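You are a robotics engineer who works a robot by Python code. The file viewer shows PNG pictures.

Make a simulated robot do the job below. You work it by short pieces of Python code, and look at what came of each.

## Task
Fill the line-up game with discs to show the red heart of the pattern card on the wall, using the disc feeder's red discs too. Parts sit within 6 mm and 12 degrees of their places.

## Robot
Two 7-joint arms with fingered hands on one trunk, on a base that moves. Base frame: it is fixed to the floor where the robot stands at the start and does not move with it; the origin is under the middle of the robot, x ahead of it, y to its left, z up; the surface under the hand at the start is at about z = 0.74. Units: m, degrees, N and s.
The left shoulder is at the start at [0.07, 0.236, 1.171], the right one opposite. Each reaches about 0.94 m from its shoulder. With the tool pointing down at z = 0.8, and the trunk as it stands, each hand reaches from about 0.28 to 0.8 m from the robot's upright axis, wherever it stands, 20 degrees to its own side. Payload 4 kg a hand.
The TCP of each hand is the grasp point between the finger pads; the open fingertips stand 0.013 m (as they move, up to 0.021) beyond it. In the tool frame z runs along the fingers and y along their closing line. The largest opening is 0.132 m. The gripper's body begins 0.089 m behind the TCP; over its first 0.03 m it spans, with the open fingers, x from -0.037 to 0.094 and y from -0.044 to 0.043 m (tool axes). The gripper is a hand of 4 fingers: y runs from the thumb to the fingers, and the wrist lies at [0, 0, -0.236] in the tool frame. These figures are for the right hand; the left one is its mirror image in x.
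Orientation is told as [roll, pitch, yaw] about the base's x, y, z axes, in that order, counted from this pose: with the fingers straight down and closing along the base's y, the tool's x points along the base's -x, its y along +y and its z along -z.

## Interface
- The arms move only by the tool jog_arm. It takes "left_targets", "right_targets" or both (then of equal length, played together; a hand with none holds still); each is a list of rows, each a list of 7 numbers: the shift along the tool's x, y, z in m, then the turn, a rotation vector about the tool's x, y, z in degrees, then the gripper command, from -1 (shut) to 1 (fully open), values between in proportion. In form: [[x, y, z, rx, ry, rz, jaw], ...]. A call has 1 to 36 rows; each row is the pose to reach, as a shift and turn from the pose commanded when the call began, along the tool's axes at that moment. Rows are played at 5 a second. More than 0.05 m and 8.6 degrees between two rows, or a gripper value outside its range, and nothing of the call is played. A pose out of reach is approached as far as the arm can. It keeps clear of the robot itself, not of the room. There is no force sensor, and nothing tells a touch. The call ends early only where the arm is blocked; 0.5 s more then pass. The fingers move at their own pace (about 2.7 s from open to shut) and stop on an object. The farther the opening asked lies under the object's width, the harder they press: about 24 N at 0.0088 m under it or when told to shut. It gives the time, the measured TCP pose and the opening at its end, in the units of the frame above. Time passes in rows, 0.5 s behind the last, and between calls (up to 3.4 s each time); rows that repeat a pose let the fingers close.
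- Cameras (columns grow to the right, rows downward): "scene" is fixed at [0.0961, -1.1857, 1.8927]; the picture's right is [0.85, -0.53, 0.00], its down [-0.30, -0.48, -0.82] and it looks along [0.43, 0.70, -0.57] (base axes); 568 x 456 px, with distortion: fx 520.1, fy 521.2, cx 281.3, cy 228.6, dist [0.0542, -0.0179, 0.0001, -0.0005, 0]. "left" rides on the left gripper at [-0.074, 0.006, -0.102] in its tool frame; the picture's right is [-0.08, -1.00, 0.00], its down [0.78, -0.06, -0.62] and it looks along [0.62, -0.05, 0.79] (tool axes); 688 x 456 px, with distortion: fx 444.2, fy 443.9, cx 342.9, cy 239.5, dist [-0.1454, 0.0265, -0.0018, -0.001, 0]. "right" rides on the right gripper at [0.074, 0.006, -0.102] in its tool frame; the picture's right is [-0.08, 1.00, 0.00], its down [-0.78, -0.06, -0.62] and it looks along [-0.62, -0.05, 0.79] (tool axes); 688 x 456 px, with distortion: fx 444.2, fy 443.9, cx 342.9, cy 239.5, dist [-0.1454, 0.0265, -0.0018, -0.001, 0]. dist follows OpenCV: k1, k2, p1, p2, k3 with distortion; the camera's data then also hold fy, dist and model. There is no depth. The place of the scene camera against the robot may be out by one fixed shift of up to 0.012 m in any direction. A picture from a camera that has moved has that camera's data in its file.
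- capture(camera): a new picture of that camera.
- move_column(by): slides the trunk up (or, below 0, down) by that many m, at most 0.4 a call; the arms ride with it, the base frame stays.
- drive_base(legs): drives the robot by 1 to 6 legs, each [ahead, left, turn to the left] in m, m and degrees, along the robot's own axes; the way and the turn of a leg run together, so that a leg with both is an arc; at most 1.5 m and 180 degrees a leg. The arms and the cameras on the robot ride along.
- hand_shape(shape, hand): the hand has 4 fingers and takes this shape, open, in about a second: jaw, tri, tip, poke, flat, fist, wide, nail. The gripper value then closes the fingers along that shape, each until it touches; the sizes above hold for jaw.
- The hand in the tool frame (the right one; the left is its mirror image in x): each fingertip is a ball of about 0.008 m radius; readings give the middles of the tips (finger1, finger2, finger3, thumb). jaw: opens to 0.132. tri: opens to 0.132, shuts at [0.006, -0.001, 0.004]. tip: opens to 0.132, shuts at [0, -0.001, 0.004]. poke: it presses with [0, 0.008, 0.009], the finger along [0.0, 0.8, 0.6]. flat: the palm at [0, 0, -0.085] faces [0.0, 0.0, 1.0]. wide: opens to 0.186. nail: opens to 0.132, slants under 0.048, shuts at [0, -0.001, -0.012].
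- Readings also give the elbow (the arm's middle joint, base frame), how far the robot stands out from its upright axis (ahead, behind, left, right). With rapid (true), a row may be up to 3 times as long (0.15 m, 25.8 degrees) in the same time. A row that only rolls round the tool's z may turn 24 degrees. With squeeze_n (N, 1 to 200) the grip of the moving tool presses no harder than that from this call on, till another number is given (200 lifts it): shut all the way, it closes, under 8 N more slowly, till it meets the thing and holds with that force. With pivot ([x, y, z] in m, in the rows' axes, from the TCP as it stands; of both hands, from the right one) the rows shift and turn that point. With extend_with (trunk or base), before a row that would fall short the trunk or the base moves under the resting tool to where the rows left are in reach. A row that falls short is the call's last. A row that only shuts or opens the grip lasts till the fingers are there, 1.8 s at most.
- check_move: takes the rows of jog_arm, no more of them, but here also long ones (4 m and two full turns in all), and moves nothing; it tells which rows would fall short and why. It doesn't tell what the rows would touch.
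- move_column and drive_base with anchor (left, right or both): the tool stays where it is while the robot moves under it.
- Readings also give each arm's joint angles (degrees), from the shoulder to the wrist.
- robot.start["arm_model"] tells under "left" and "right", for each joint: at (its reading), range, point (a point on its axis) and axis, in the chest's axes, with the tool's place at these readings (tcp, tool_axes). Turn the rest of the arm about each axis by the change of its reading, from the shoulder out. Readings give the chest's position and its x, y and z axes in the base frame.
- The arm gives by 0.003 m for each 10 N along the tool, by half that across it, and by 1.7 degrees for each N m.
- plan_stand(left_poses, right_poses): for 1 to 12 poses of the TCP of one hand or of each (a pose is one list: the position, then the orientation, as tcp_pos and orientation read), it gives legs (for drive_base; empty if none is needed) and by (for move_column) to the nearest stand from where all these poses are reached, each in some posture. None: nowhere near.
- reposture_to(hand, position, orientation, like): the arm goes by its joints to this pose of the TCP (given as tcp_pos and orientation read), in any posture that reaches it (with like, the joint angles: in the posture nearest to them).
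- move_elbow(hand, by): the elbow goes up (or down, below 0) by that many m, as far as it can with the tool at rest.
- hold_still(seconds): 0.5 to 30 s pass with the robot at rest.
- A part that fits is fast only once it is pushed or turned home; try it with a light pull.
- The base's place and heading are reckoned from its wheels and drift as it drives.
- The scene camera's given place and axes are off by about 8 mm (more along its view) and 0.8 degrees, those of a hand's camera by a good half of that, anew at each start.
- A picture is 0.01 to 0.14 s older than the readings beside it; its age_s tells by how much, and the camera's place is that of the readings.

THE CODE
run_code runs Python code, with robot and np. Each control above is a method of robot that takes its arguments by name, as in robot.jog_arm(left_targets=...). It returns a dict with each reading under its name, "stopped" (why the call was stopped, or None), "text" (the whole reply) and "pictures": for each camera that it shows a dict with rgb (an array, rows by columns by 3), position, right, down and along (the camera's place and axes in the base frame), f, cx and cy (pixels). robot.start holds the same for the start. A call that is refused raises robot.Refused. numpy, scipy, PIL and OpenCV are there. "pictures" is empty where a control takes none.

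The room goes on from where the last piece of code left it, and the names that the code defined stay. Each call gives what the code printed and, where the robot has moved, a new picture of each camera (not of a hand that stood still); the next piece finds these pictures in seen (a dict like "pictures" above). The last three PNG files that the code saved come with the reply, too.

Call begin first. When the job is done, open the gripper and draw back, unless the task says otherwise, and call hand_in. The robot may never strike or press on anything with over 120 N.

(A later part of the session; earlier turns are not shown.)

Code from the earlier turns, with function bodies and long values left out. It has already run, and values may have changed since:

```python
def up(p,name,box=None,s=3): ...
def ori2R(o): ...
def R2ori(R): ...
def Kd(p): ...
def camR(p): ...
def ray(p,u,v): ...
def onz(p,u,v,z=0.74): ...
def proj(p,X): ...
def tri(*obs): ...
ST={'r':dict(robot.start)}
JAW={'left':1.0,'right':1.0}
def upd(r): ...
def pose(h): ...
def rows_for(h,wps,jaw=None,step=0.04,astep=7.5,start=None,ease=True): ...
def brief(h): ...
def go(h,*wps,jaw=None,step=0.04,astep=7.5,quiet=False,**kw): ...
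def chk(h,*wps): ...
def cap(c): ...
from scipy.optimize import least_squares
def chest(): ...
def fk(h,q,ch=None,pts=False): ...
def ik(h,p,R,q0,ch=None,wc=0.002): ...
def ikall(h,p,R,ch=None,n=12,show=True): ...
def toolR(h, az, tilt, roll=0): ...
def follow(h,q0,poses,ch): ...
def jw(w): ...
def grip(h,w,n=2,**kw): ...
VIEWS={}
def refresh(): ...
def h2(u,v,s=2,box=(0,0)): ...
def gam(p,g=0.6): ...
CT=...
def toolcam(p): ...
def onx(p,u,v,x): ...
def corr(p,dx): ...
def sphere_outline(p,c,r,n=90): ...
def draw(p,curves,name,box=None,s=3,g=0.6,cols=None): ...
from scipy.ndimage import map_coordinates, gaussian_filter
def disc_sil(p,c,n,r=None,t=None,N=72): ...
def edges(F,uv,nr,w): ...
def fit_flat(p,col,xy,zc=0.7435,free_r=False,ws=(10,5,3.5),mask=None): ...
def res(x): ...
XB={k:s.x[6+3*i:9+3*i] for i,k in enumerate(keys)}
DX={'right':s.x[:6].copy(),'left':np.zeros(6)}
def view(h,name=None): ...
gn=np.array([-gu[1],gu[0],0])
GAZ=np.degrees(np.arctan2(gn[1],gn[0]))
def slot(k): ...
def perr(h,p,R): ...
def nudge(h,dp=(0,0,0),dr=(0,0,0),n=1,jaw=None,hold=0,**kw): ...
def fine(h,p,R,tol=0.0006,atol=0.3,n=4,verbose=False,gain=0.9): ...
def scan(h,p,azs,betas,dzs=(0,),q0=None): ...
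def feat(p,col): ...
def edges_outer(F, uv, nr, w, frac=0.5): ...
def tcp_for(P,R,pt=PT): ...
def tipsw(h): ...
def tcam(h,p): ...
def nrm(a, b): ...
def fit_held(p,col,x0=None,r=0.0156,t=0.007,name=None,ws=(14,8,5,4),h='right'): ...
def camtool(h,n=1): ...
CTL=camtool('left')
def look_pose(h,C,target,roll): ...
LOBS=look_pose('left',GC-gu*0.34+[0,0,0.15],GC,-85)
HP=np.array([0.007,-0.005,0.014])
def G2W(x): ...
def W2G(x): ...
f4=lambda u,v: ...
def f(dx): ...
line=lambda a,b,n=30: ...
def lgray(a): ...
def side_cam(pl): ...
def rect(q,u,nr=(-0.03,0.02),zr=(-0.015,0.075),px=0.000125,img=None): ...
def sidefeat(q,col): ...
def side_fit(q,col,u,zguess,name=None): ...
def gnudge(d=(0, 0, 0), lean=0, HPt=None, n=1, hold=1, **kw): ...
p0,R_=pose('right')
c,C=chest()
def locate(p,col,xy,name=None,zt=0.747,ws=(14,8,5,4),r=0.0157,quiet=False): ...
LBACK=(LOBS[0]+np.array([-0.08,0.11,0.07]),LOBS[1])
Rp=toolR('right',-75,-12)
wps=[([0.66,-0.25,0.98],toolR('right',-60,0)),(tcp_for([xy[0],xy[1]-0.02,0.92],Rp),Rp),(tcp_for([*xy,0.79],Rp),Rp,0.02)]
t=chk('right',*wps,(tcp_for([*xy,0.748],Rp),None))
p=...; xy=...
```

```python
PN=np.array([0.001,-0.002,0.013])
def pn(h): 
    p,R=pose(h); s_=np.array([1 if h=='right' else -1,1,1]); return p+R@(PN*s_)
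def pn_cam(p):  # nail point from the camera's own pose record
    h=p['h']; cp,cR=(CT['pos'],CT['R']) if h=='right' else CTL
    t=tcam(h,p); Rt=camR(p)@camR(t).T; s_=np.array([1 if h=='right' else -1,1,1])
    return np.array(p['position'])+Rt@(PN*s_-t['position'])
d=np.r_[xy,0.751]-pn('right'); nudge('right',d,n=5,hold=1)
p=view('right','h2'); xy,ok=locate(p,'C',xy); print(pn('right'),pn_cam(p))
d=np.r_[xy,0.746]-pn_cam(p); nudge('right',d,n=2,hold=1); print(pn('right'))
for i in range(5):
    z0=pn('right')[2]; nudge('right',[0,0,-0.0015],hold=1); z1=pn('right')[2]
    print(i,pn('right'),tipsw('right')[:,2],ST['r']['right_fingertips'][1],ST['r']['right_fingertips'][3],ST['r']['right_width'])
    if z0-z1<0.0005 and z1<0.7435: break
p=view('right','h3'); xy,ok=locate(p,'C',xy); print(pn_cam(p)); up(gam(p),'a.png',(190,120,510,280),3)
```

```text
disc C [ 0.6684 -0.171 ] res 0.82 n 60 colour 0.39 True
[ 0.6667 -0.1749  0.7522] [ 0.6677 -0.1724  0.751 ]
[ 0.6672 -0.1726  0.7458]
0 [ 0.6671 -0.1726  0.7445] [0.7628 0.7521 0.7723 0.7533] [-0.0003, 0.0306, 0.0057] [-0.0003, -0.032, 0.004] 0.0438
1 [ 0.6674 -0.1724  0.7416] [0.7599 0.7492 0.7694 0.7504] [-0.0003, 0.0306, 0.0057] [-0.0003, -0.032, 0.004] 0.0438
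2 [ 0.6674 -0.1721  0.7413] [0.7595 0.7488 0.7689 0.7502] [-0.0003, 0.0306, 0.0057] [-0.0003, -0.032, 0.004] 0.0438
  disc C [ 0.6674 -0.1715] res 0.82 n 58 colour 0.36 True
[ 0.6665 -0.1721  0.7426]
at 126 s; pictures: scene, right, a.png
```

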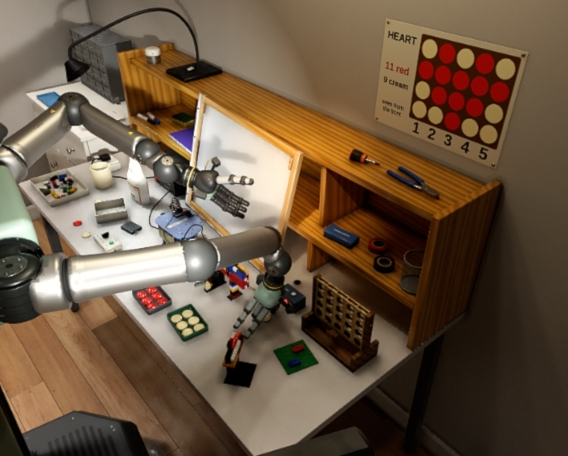

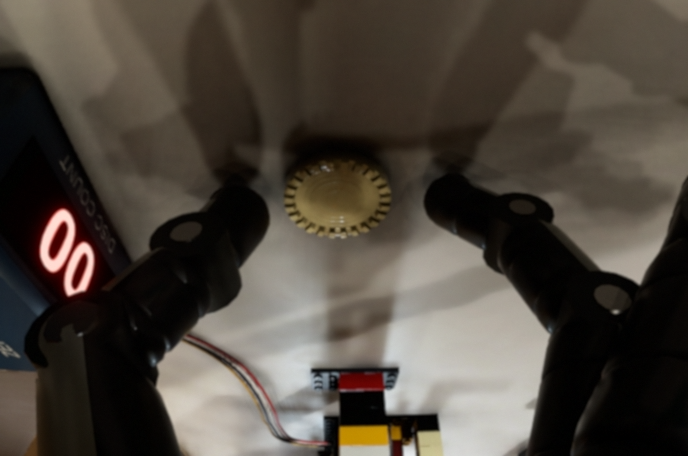

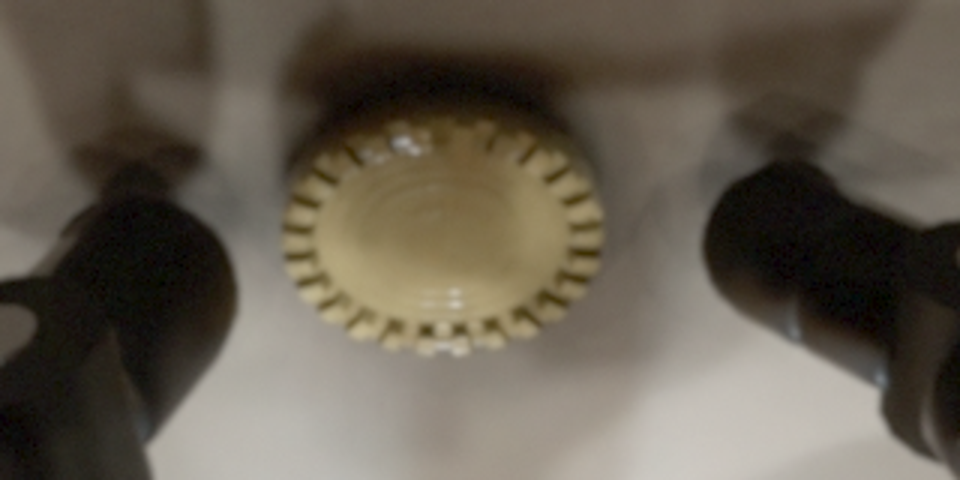

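```python
def discpx(p,col,xy):
    x,ok=locate(p,col,xy,quiet=True,ws=(8,5,4)); return proj(p,np.r_[x,0.747])[0],x
u0,xy=discpx(p,'C',xy)
for i in range(4):
    nudge('right',[0,0,-0.001],hold=1); p=view('right','h3'); u1,xy=discpx(p,'C',xy)
    print(i,u1-u0,pn('right'),pn_cam(p),ST['r']['right_width']); dv=u1[1]-u0[1]; u0=u1
    if dv<0.9: break
a=gam(p)[120:280,190:510]
r=grip('right',0.0,2,squeeze_n=4); r=grip('right',0.0,2)
p=view('right','h4'); b=gam(p)[120:280,190:510]
nudge('right',[0,0,0.024],n=4,hold=3); print(pose('right')[0],ST['r']['right_width'],ST['r']['right_fingertips'])
p=view('right','h5'); c_=gam(p)[120:280,190:510]
up(np.vstack([a,b,c_]),'a.png',None,2.5)
```

```text
0 [ 1.7672 -0.2429] [ 0.6667 -0.1724  0.7423] [ 0.6675 -0.1727  0.7409] 0.045
right width 0.0254 tips [[0.0229, 0.0981, -0.0081], [0.0001, 0.019, 0.0042], [-0.0226, 0.0984, -0.0081], [-0.0003, -0.0238, 0.003]] None
right width 0.0238 tips [[0.0237, 0.0877, -0.0008], [0.0, 0.0152, 0.0031], [-0.0233, 0.0883, -0.0011], [-0.0009, -0.0192, 0.0018]] None
[ 0.6663 -0.1754  0.7773] 0.0 [[0.0231, 0.1026, -0.0122], [0.0002, 0.0059, 0.0057], [-0.023, 0.1017, -0.0118], [0.0007, -0.0101, 0.0036]]
at 131 s; pictures: scene, right, a.png
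```

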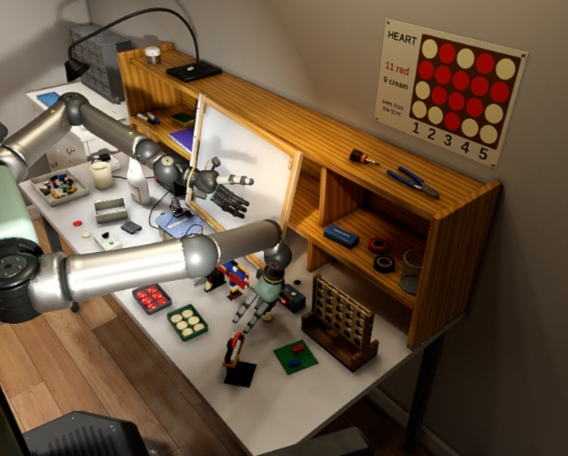

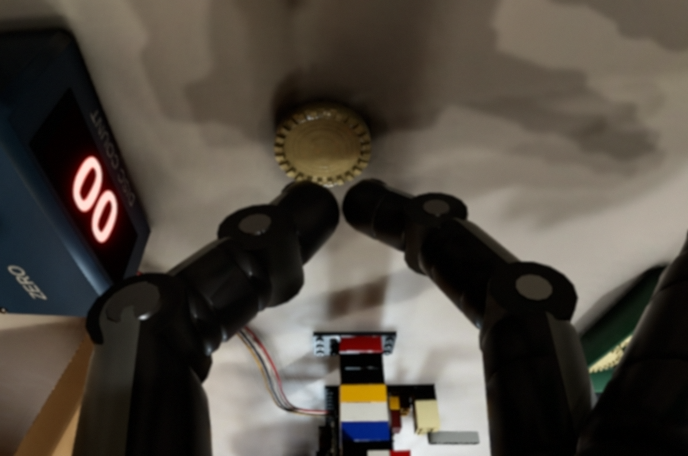

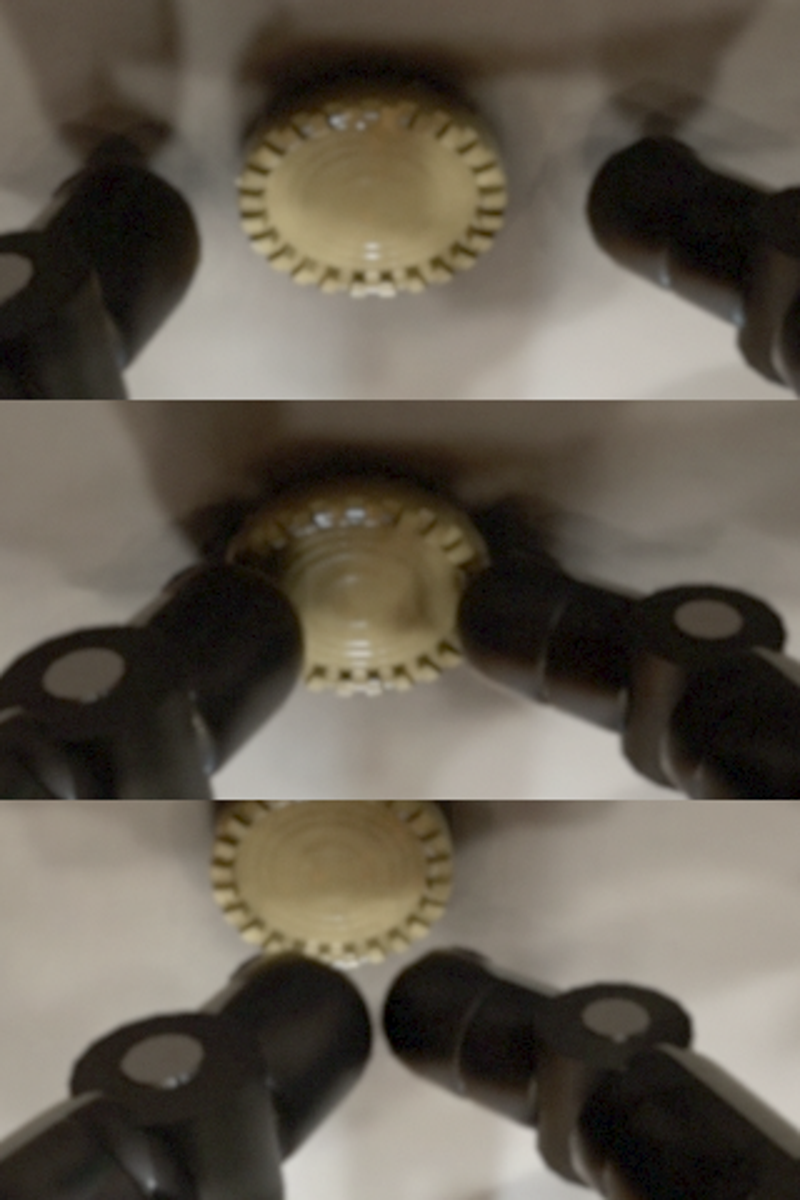

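```python
grip('right',0.044,3)
p=view('right'); xy,ok=locate(p,'C',onz(p,322,147,0.747)[:2])
d=np.r_[xy,0.750]-pn_cam(p); nudge('right',d,n=4,hold=1)
p=view('right'); xy,ok=locate(p,'C',xy)
d=np.r_[xy,0.745]-pn_cam(p); nudge('right',d,n=2,hold=1)
p=view('right'); u0,xy=discpx(p,'C',xy); ims=[]
still=0
for i in range(7):
    nudge('right',[0,0,-0.0015],hold=1); p=view('right','h3'); u1,xy=discpx(p,'C',xy)
    print(i,u1,pn('right'),pn_cam(p),ST['r']['right_width'],ST['r']['right_fingertips'][1],ST['r']['right_fingertips'][3]); dv=u1[1]-u0[1]; u0=u1
    ims.append(gam(p)[140:250,190:510])
    still=still+1 if dv<1.5 else 0
    if still>=2: break
up(np.vstack(ims[-4:]),'a.png',None,2.5)
```

```text
right width 0.0432 tips [[0.0231, 0.1026, -0.0122], [0.0004, 0.0301, 0.0057], [-0.023, 0.1017, -0.0118], [-0.0004, -0.0321, 0.0042]] None
  disc C [ 0.6721 -0.1714] res 0.78 n 61 colour 0.36 True
  disc C [ 0.673  -0.1729] res 0.96 n 58 colour 0.33 True
0 [337.0281 195.2545] [ 0.6723 -0.1714  0.744 ] [ 0.6713 -0.1716  0.7426] 0.0432 [0.0004, 0.0301, 0.0057] [-0.0004, -0.0321, 0.0042]
1 [337.8355 197.3609] [ 0.672  -0.1713  0.7427] [ 0.6716 -0.1703  0.7411] 0.0436 [0.0004, 0.0301, 0.0057] [-0.0004, -0.0307, 0.0039]
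2 [338.4399 198.59  ] [ 0.6712 -0.1716  0.7422] [ 0.6731 -0.1703  0.7412] 0.0452 [0.0004, 0.0301, 0.0057] [0.0003, -0.0325, 0.0032]
3 [341.2993 198.7359] [ 0.6726 -0.1714  0.7428] [ 0.6737 -0.1702  0.7416] 0.0434 [0.0004, 0.0301, 0.0057] [0.0003, -0.0311, 0.0024]
at 137 s; pictures: scene, right, a.png
```

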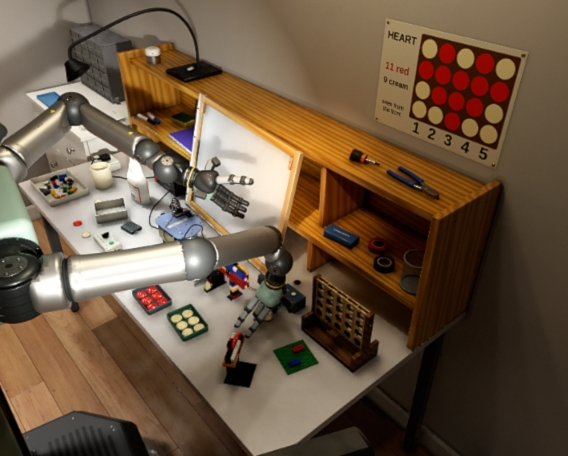

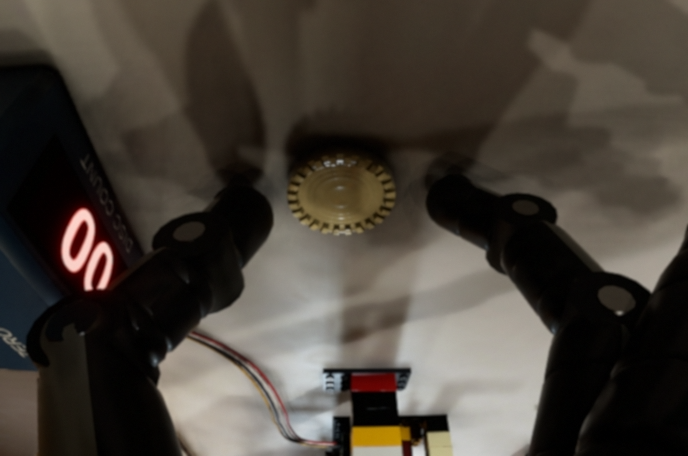

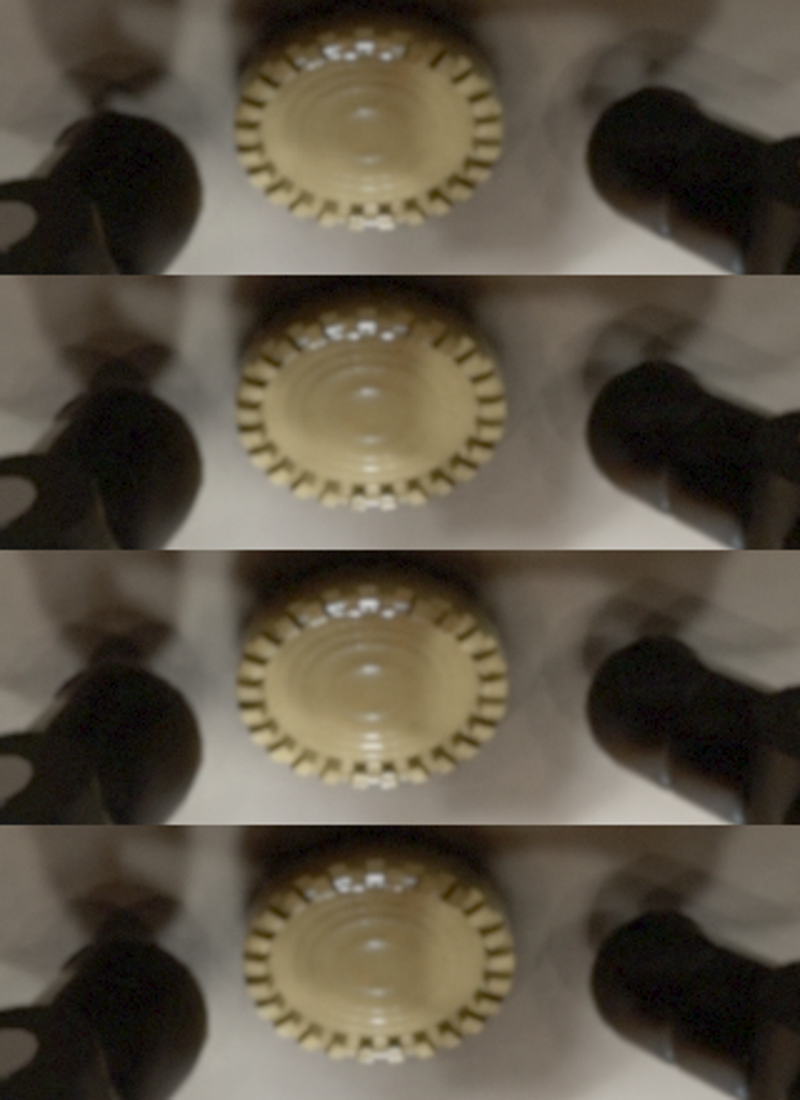

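```python
def shot(name=None,box=(190,120,510,270),h='right'):
    p=view(h,name); return gam(p,0.55)[box[1]:box[3],box[0]:box[2]]
def tipinfo(h='right'):
    T=np.array(ST['r'][h+'_fingertips']); print('   w',ST['r'][h+'_width'],'sep',round(T[1,1]-T[3,1],4),'f',T[1],'t',T[3],'spare',T[0,1],'pn',pn(h))
nudge('right',[0,0,0.0015],hold=1); ims=[]
for w in (0.034,0.030,0.026):
    nudge('right',jaw=jw(w),hold=3,squeeze_n=6); tipinfo(); ims.append(shot())
nudge('right',[0,0,0.010],n=4,hold=3); tipinfo(); ims.append(shot('h5'))
up(np.vstack([np.hstack(ims[:2]),np.hstack(ims[2:])]),'a.png',None,2.2)
```

```text
w 0.0325 sep 0.0499 f [0.     0.0252 0.0046] t [ 0.0002 -0.0247  0.0035] spare 0.1015 pn [ 0.6726 -0.1713  0.743 ]
   w 0.0307 sep 0.0467 f [0.0008 0.0222 0.0047] t [-0.0002 -0.0245  0.0035] spare 0.1015 pn [ 0.6725 -0.1712  0.7428]
   w 0.028 sep 0.0417 f [0.0004 0.0197 0.0042] t [-0.0008 -0.022   0.0032] spare 0.0899 pn [ 0.6736 -0.1705  0.7419]
   w 0.0248 sep 0.0435 f [-0.0001  0.0211  0.0058] t [-0.0003 -0.0224  0.0045] spare 0.1028 pn [ 0.6724 -0.1715  0.7517]
at 144 s; pictures: scene, right, a.png
```

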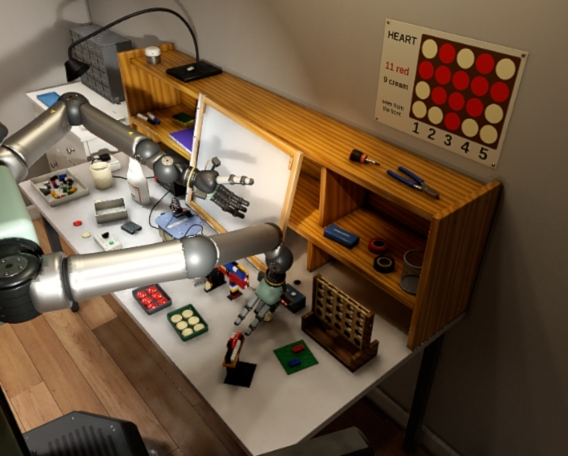

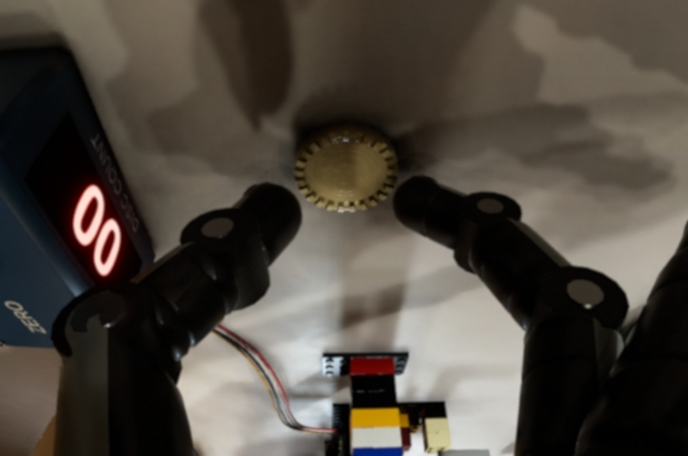

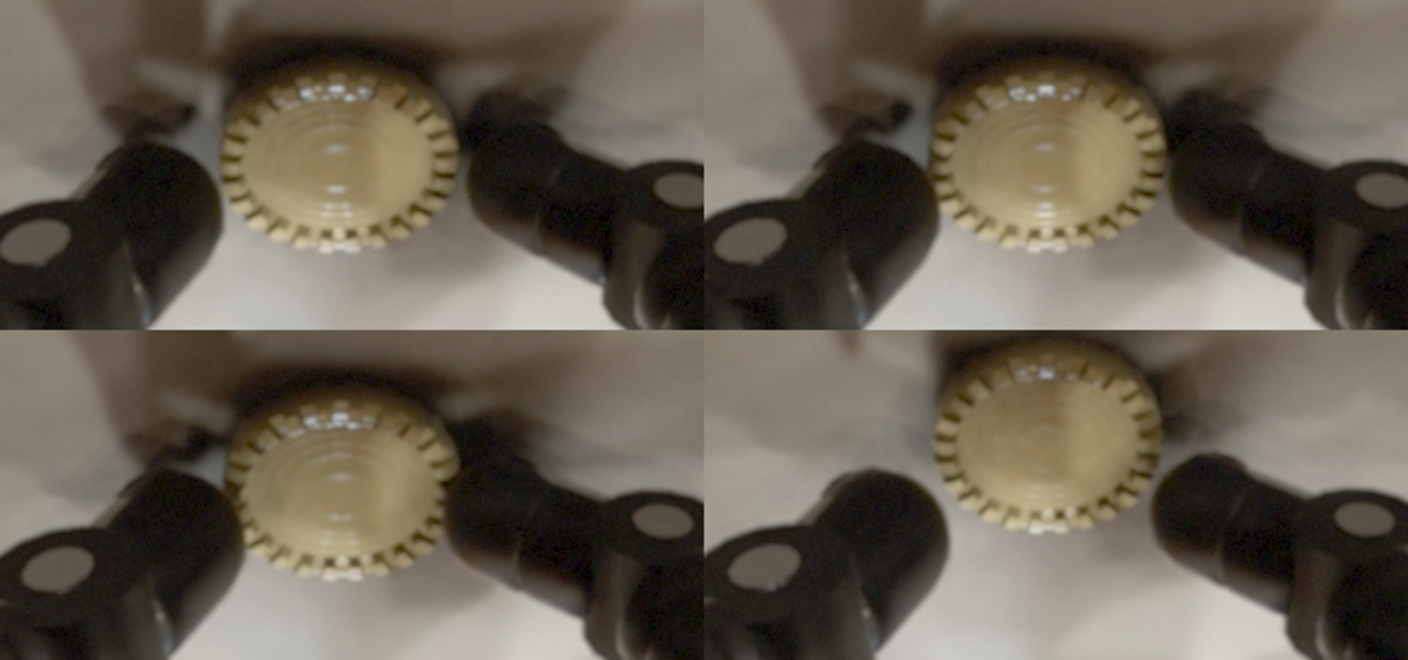

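```python
R0p=toolR('right',-75,0)
p0,_=pose('right')
go('right',(p0+[0,-0.005,0.055],R0p),step=0.02,quiet=True)
upd(robot.hand_shape(shape='nail',hand='right')); JAW['right']=1.0
grip('right',0.042,2,squeeze_n=5); grip('right',0.042,2)
PN=np.array([0.0,-0.001,-0.003])
p=view('right'); xy,ok=locate(p,'C',xy)
d=np.r_[xy,0.752]-pn_cam(p); nudge('right',d,n=5,hold=1)
p=view('right'); xy,ok=locate(p,'C',xy)
d=np.r_[xy,0.7455]-pn_cam(p); nudge('right',d,n=2,hold=1)
p=view('right'); u0,xy=discpx(p,'C',xy); ims=[]
still=0
for i in range(7):
    nudge('right',[0,0,-0.0015],hold=1); p=view('right','h3'); u1,xy=discpx(p,'C',xy)
    print(i,u1,pn_cam(p)); tipinfo(); dv=u1[1]-u0[1]; u0=u1
    ims.append(gam(p)[160:300,150:550])
    still=still+1 if dv<1.5 else 0
    if still>=2: break
up(np.vstack(ims[-3:]),'a.png',None,2.2)
```

```text
right width 0.0395 tips [[0.022, 0.0999, -0.0108], [-0.0001, 0.0258, -0.0116], [-0.0222, 0.1004, -0.0102], [0.0006, -0.0322, -0.012]] None
right width 0.0402 tips [[0.0229, 0.1034, -0.013], [0.0006, 0.0287, -0.0109], [-0.0232, 0.1029, -0.0122], [-0.0001, -0.0291, -0.0122]] None
  disc C [ 0.6722 -0.1738] res 0.52 n 67 colour 0.34 True
  disc C [ 0.6713 -0.1736] res 0.7 n 61 colour 0.31 True
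0 [341.8762 228.6527] [ 0.6705 -0.1729  0.7446]
   w 0.0403 sep 0.0578 f [ 0.0006  0.0287 -0.0109] t [-0.0001 -0.0291 -0.0122] spare 0.1027 pn [ 0.6707 -0.1737  0.7447]
1 [342.1894 233.874 ] [ 0.6709 -0.1738  0.7422]
   w 0.0403 sep 0.0578 f [ 0.0006  0.0287 -0.0109] t [-0.0001 -0.0291 -0.0122] spare 0.1027 pn [ 0.672  -0.174   0.7426]
2 [340.5503 233.6289] [ 0.6694 -0.1735  0.7403]
   w 0.0403 sep 0.0578 f [ 0.0006  0.0287 -0.0109] t [-0.0001 -0.0291 -0.0122] spare 0.1027 pn [ 0.6699 -0.1744  0.7407]
3 [339.3474 241.3454] [ 0.6704 -0.1739  0.7401]
   w 0.0403 sep 0.0578 f [ 0.0006  0.0287 -0.0109] t [-0.0001 -0.0291 -0.0122] spare 0.1027 pn [ 0.6702 -0.1745  0.7394]
4 [340.7922 241.7357] [ 0.6706 -0.1738  0.7398]
   w 0.0407 sep 0.0578 f [ 0.0006  0.0287 -0.0109] t [-0.0001 -0.0291 -0.0122] spare 0.1027 pn [ 0.6704 -0.1744  0.7391]
5 [340.4031 242.0368] [ 0.6706 -0.1739  0.7397]
   w 0.0415 sep 0.0603 f [ 0.0006  0.0287 -0.0109] t [ 0.0004 -0.0316 -0.0129] spare 0.1027 pn [ 0.6703 -0.1744  0.739 ]
at 155 s; pictures: scene, right, a.png
```

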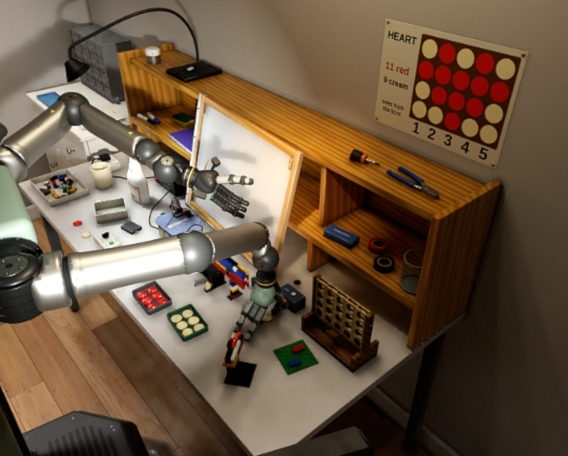

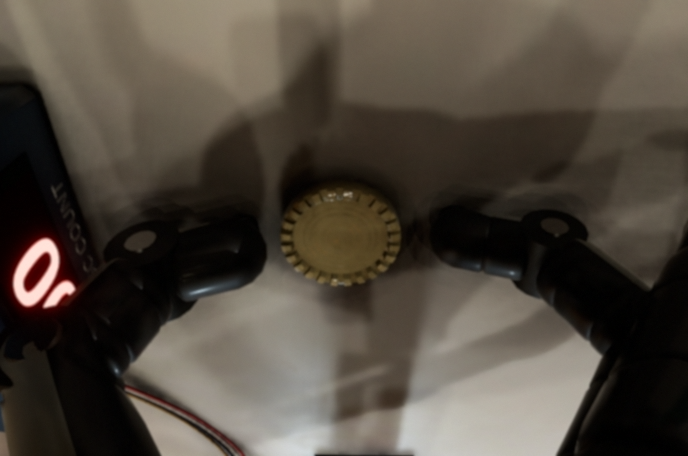

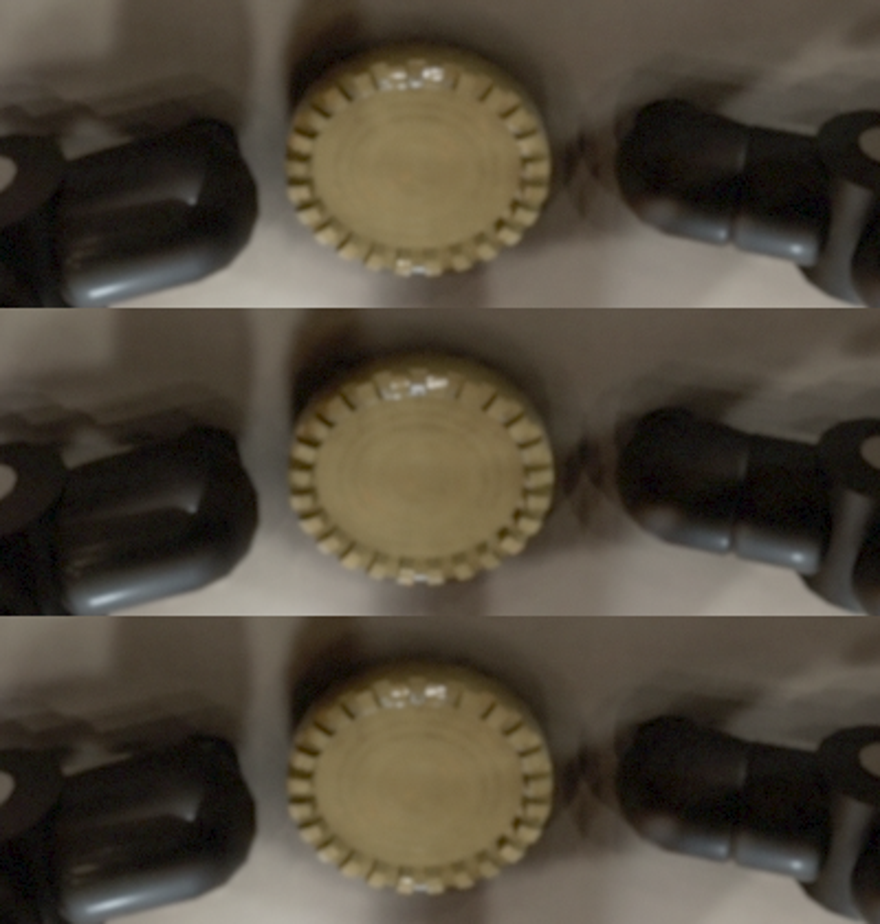

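```python
B2=(170,150,530,310); ims=[]
nudge('right',[0,0,0.001],hold=1)
grip('right',0.0,1,squeeze_n=5); tipinfo(); ims.append(shot(box=B2))
grip('right',0.0,2); tipinfo(); ims.append(shot(box=B2))
nudge('right',[0,0,0.016],n=2,hold=2); tipinfo(); ims.append(shot('h5',B2))
upd(robot.hold_still(seconds=2)); tipinfo(); ims.append(shot('h6',B2))
up(np.vstack([np.hstack(ims[:2]),np.hstack(ims[2:])]),'a.png',None,2)
```

```text
right width 0.034 tips [[0.0232, 0.1027, -0.0117], [0.0002, 0.0231, -0.0104], [-0.0228, 0.1026, -0.0125], [0.0004, -0.0265, -0.0121]] None
   w 0.034 sep 0.0496 f [ 0.0002  0.0231 -0.0104] t [ 0.0004 -0.0265 -0.0121] spare 0.1027 pn [ 0.6711 -0.1736  0.7402]
right width 0.0272 tips [[0.0229, 0.0989, -0.0088], [0.0004, 0.0207, -0.0114], [-0.0235, 0.0987, -0.0091], [0.0, -0.0251, -0.0128]] None
   w 0.0272 sep 0.0458 f [ 0.0004  0.0207 -0.0114] t [ 0.     -0.0251 -0.0128] spare 0.0989 pn [ 0.6703 -0.1737  0.7402]
   w 0.0265 sep 0.0458 f [ 0.0004  0.0207 -0.0114] t [ 0.     -0.0251 -0.0128] spare 0.0862 pn [ 0.6702 -0.1718  0.7536]
   w 0.0265 sep 0.0458 f [ 0.0004  0.0207 -0.0114] t [ 0.     -0.0251 -0.0128] spare 0.0815 pn [ 0.6701 -0.172   0.7535]
at 160 s; pictures: scene, right, a.png
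```

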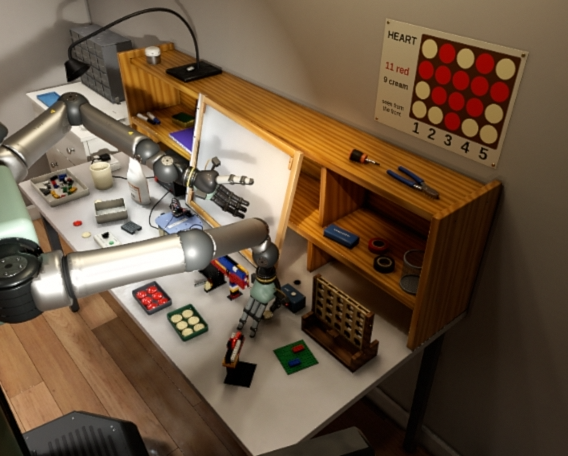

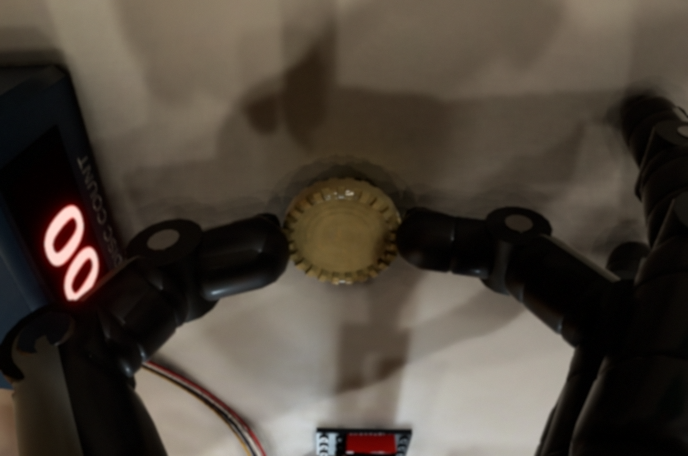

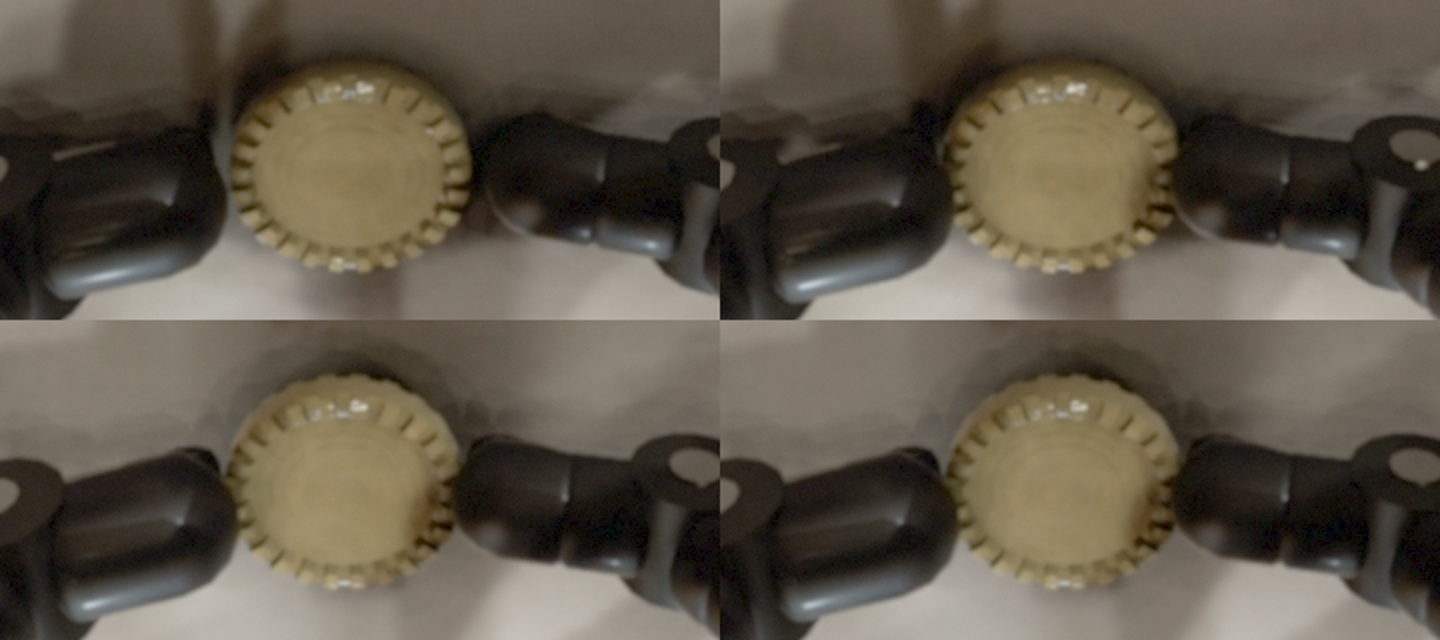

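```python
print(ST['r']['right_fingertips'])
def C2(n): return corr(VIEWS[n],DX['right'])
for nm,ob in dict(red_a={'g1':(652,815),'g2':(623,756),'g3':(824,784),'g4':(449,793)},red_b={'g1':(690,820),'g2':(658,761),'g3':(860,789),'g4':(486,799)},red_c={'g1':(674,899),'g2':(641,841),'g3':(847,874),'g4':(467,879)},red_d={'g1':(635,893),'g2':(604,834),'g3':(807,866),'g4':(429,871)}).items():
    print(nm,tri(*[(C2(n),*h2(*uv)) for n,uv in ob.items()]))
scan('right',[0.683,-0.33,0.76],range(-150,0,15),(25,20,0),(0,),q0=[95,30,-120,55,-62,30,-60])
```

```text
[[0.0234, 0.0815, 0.0007], [0.0004, 0.0207, -0.0114], [-0.0226, 0.0896, -0.002], [0.0, -0.0251, -0.0128]]
red_a (array([ 0.696 , -0.3253,  0.7526]), [0.0015, 0.0014, 0.0006, 0.0004])
red_b (array([ 0.6957, -0.3402,  0.7511]), [0.0011, 0.0006, 0.0008, 0.0006])
red_c (array([ 0.6635, -0.3378,  0.7535]), [0.0012, 0.0004, 0.0015, 0.0008])
red_d (array([ 0.6642, -0.3221,  0.7529]), [0.0007, 0.0003, 0.0009, 0.0004])
dz 0 beta 25 -150:31 -135:30 -120:28 -105:27 -90:16 -75:x -60:x -45:x -30:x -15:x
dz 0 beta 20 -150:27 -135:27 -120:26 -105:24 -90:18 -75:0 -60:x -45:x -30:x -15:x
dz 0 beta 0 -150:16 -135:16 -120:16 -105:16 -90:17 -75:17 -60:17 -45:18 -30:19 -15:18
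at 160 s; pictures: none, as the robot has not moved
```

```python
BR=np.array([0.680,-0.3313,0.7527])
nudge('right',jaw=jw(0.018),hold=5); tipinfo(); print(ST['r']['right_fingertips'])
Rb=toolR('right',-145,0)
p0,_=pose('right')
wps=[(p0+[0,0,0.03],R0p),([0.675,-0.27,0.785],toolR('right',-110,0)),([BR[0],BR[1],0.78],Rb)]
t=chk('right',*wps,([BR[0],BR[1],0.748],None)); print(t[:100])
if t.startswith('every') and ST['r']['right_width']>0.02:
    go('right',*wps,step=0.015,astep=6); tipinfo()
    p=view('right','b1')
    bk=np.array([[0.696,-0.3245,0.7527],[0.695,-0.3405,0.7527],[0.6635,-0.338,0.7527],[0.6645,-0.322,0.7527]])
    draw(p,[proj(p,np.concatenate([np.linspace(bk[i],bk[(i+1)%4],12) for i in range(4)]))],'a.png',(170,60,530,310),3);
```

```text
w 0.0265 sep 0.0458 f [ 0.0004  0.0207 -0.0114] t [ 0.     -0.0251 -0.0128] spare 0.0815 pn [ 0.6701 -0.172   0.7535]
[[0.0234, 0.0815, 0.0007], [0.0004, 0.0207, -0.0114], [-0.0226, 0.0896, -0.002], [0.0, -0.0251, -0.0128]]
every row is in reach
right fingertips at the last pose, as now bent (base frame): [[0.614, -0.279, 
right t 165.4 pos [0.6807, -0.3348, 0.7804] ori [0.2, -0.1, 35.1] w 0.0201 q [88.1, 24.5, -111.2, 40.6, -73.7, 15.5, -16.4] elb [0.3982, -0.353, 1.1615] chest [0.0052, 0.0002, 1.1843]
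   w 0.0201 sep 0.037 f [ 0.0001  0.0151 -0.0119] t [ 0.0001 -0.0219 -0.0122] spare 0.0857 pn [ 0.6813 -0.3356  0.7834]
at 165 s; pictures: scene, right, a.png
```

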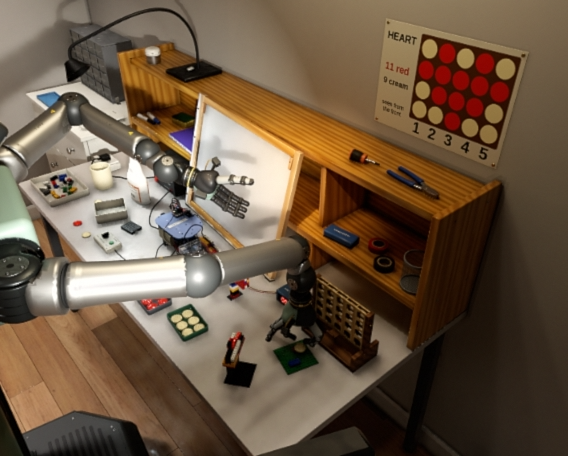

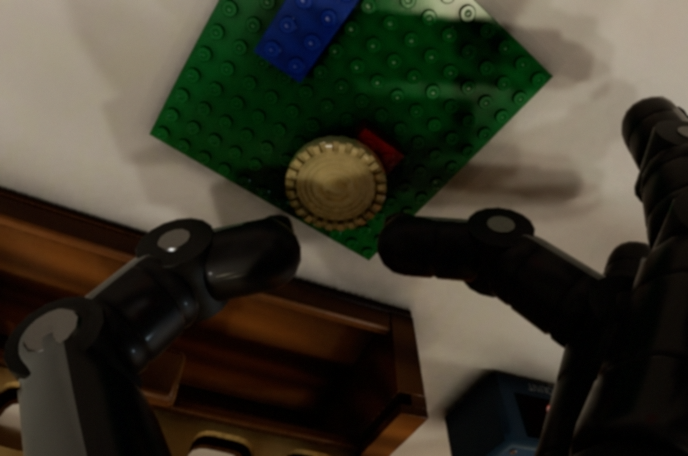

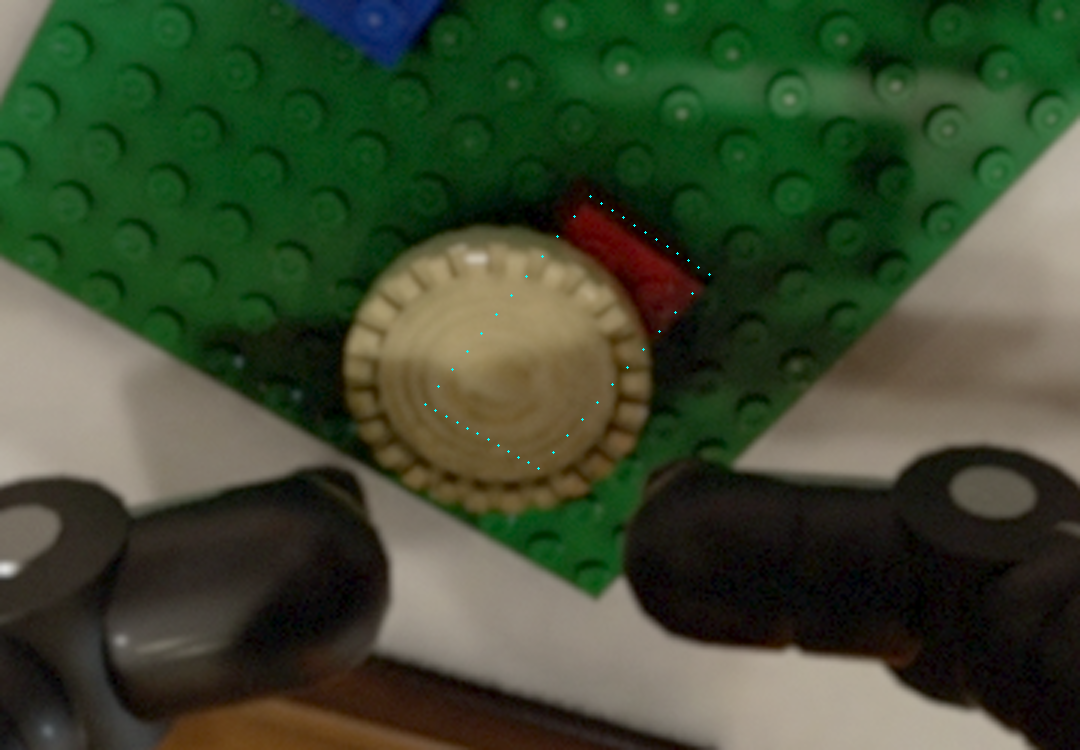

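```python
print(locate(p,'C',onz(p,336,187,0.760)[:2],zt=0.760))
Rq=toolR('right',-145,-22)
go('right',(pose('right')[0]+[0,0,0.035],Rb),quiet=True)
upd(robot.hand_shape(shape='tip',hand='right')); JAW['right']=1.0
grip('right',0.044,2,squeeze_n=6)
xy=onz(p,336,187,0.760)[:2]
PN=np.array([0.0,-0.001,0.0042])   # now: the middle between the two pads
go('right',(tcp_for([*xy,0.79],Rq,PN),Rq),step=0.015,astep=6,quiet=True)
p=view('right','b2'); xy,ok=locate(p,'C',xy,zt=0.760)
ta=tri((VIEWS['b1'],*discpx(VIEWS['b1'],'C',onz(VIEWS['b1'],336,187,0.747)[:2])[0]),(p,*proj(p,[*xy,0.760])[0])); print(ta)
d=np.r_[xy,0.768]-pn_cam(p); nudge('right',d,n=3,hold=1)
p=view('right','b3'); xy,ok=locate(p,'C',xy,'a.png',zt=0.760); print(pn_cam(p),pn('right'))
```

```text
disc C [ 0.6856 -0.3353] res 0.58 n 56 colour 0.26 True
(array([ 0.6856, -0.3353]), True)
right width 0.0433 tips [[0.0227, 0.1001, -0.01], [0.0008, 0.0292, 0.0047], [-0.0236, 0.1014, -0.0102], [0.0005, -0.0315, 0.004]] None
  disc C [ 0.6863 -0.3361] res 0.72 n 51 colour 0.42 True
(array([ 0.6887, -0.3334,  0.7567]), [0.0011, 0.0011])
  disc C [ 0.686 -0.336] res 0.73 n 48 colour 0.46 True
[ 0.6866 -0.3356  0.769 ] [ 0.6862 -0.3347  0.7702]
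at 173 s; pictures: scene, right, a.png
```

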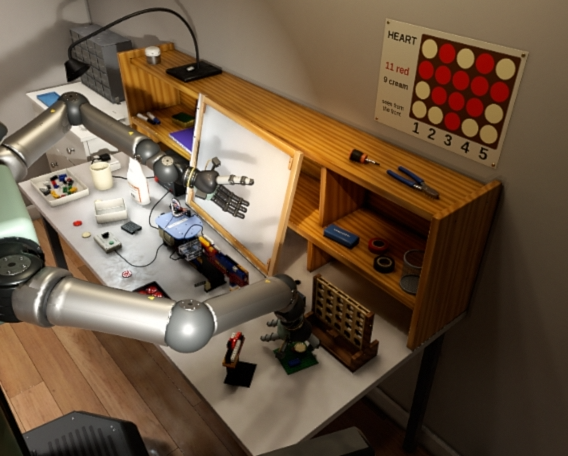

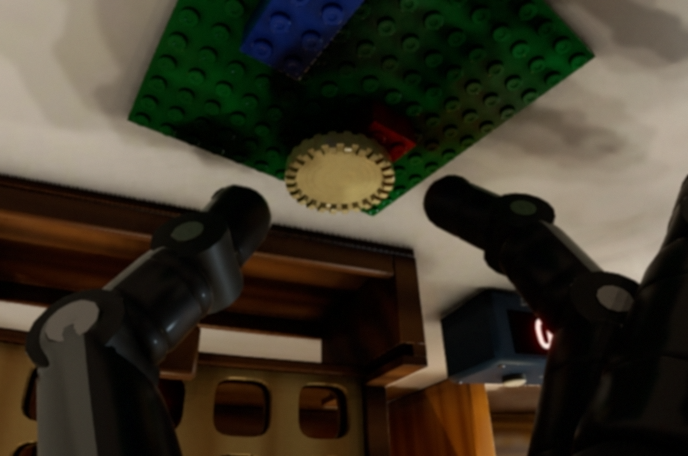

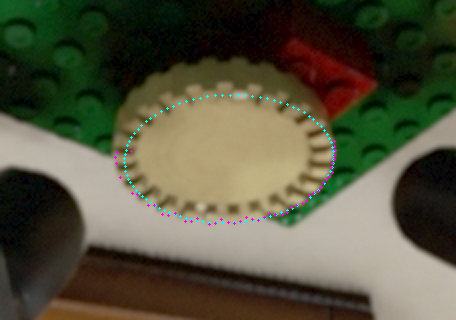

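```python
xy,ok=locate(p,'C',xy,zt=0.760,r=0.0161)
d=np.r_[xy,0.7563]-0.5*(pn_cam(p)+pn('right')); nudge('right',d,n=3,hold=1)
p=view('right','b4'); xy,ok=locate(p,'C',xy,zt=0.760,r=0.0161); print(pn_cam(p),pn('right'))
ims=[shot()]
grip('right',0.0,2,squeeze_n=5); grip('right',0.0,2); tipinfo(); ims.append(shot())
nudge('right',[0,0,0.010],n=2,hold=2); tipinfo(); ims.append(shot('h5'))
upd(robot.hold_still(seconds=15)); tipinfo(); ims.append(shot('h6'))
up(np.vstack([np.hstack(ims[:2]),np.hstack(ims[2:])]),'a.png',None,2.2)
```

```text
disc C [ 0.6859 -0.3365] res 0.87 n 50 colour 0.46 True
  disc C [ 0.6848 -0.3373] res 0.88 n 58 colour 0.44 True
[ 0.6864 -0.3362  0.7553] [ 0.6846 -0.3362  0.7564]
right width 0.0275 tips [[0.0227, 0.0892, -0.0031], [0.0, 0.021, 0.005], [-0.0234, 0.0916, -0.0022], [0.0003, -0.0228, 0.004]] None
right width 0.0275 tips [[0.0226, 0.0838, 0.0008], [0.0, 0.021, 0.005], [-0.0233, 0.0865, 0.0001], [0.0003, -0.0228, 0.004]] None
   w 0.0275 sep 0.0438 f [0.    0.021 0.005] t [ 0.0003 -0.0228  0.004 ] spare 0.0838 pn [ 0.6848 -0.3363  0.7561]
   w 0.0272 sep 0.0438 f [0.    0.021 0.005] t [ 0.0003 -0.0228  0.004 ] spare 0.0818 pn [ 0.6844 -0.3355  0.7667]
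   w 0.0273 sep 0.0438 f [0.    0.021 0.005] t [ 0.0003 -0.0228  0.004 ] spare 0.0818 pn [ 0.6845 -0.3354  0.7667]
at 193 s; pictures: scene, right, a.png
```

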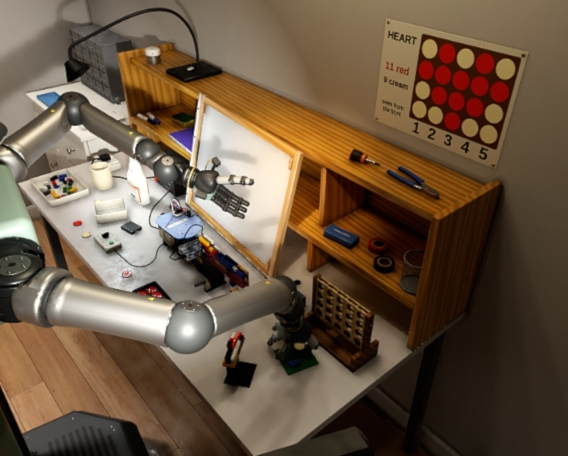

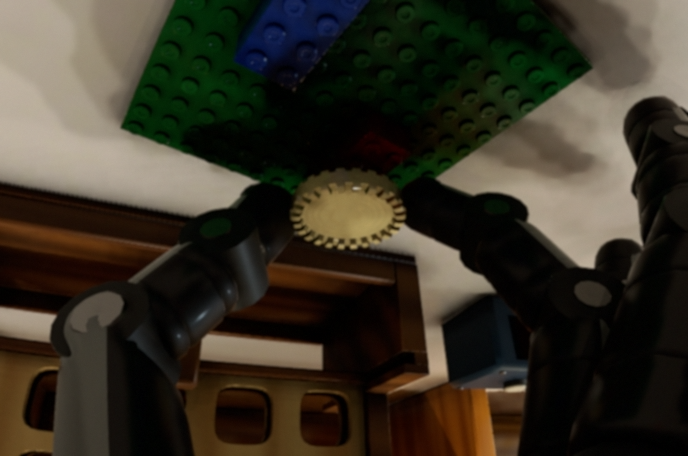

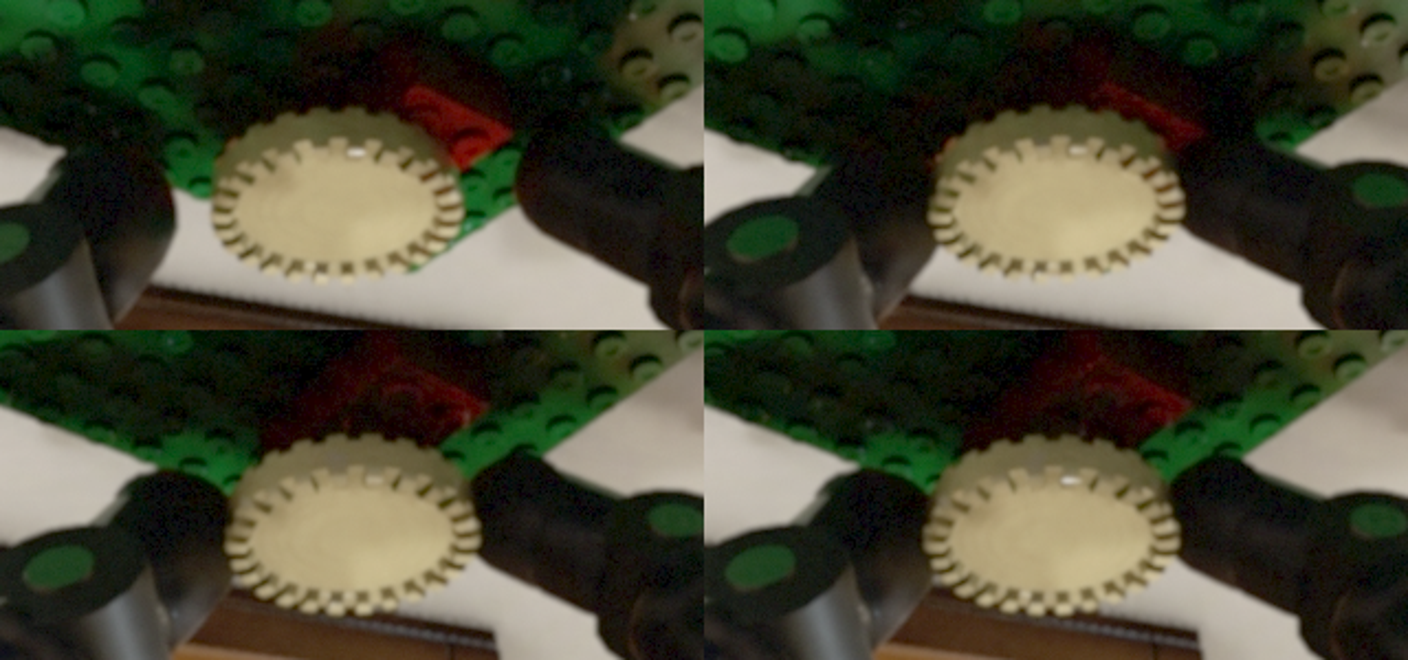

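```python
ims=[]
for sq in (3,2):
    nudge('right',hold=8,squeeze_n=sq); upd(robot.hold_still(seconds=2)); print(sq,ST['r']['right_width'],ST['r']['right_fingertips']); ims.append(shot('h6'))
up(np.hstack(ims),'a.png',None,2)
```

```text
3 0.0284 [[0.0233, 0.0906, -0.0027], [-0.0001, 0.0231, 0.0048], [-0.0223, 0.0922, -0.0038], [0.0003, -0.0228, 0.004]]
2 0.0276 [[0.0234, 0.0951, -0.0061], [0.0, 0.0218, 0.0048], [-0.0228, 0.0943, -0.0061], [-0.0007, -0.0241, 0.0044]]
at 201 s; pictures: scene, a.png
```

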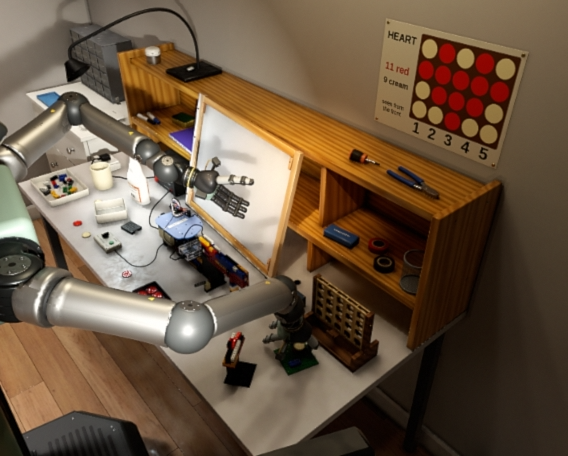

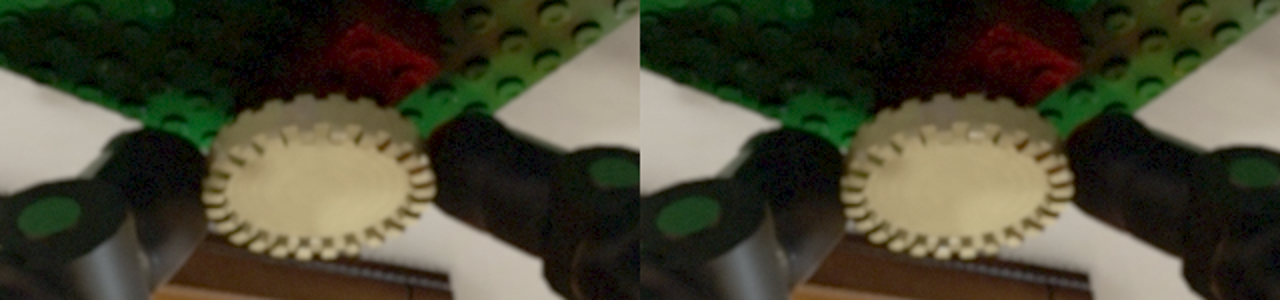

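```python
HP=np.array([0.0,-0.001,0.0045]); HX=np.r_[HP,22,0]
def to_slot(k,beta=22,z=0.05,yaw=-1.5):
    Ri=toolR('right',GAZ+yaw,90-beta); p0,R_=pose('right')
    w1=[(p0+[-0.005,-0.005,0.07],R_,0.025),([0.67,-0.35,0.96],toolR('right',-80,-5))]
    w2=[([0.69,-0.36,1.0],toolR('right',-25,30)),(tcp_for(slot(k)+[0,0,z+0.01]-gn*0.02,Ri,HP),Ri),(tcp_for(slot(k)+[0,0,z],Ri,HP),Ri,0.012)]
    t=chk('right',*w1,*w2); assert t.startswith('every'),t
    go('right',*w1,*w2,step=0.03,astep=7,quiet=True)
nudge('right',hold=1,squeeze_n=2.5)
to_slot(2); tipinfo()
go('left',LOBS,quiet=True); fine('left',*LOBS,tol=0.002,n=1)
q=side_cam(view('left','lo3')); print(q['shift'],q['cc'])
o,im=side_fit(q,'C',-0.037,0.05,'a.png')
```

```text
w 0.0288 sep 0.0459 f [0.     0.0218 0.0048] t [-0.0007 -0.0241  0.0044] spare 0.0931 pn [ 0.7915 -0.328   0.9737]
[-2.0181 -1.0402] 0.9376170314572777
at 211 s; pictures: scene, right, left, a.png
```

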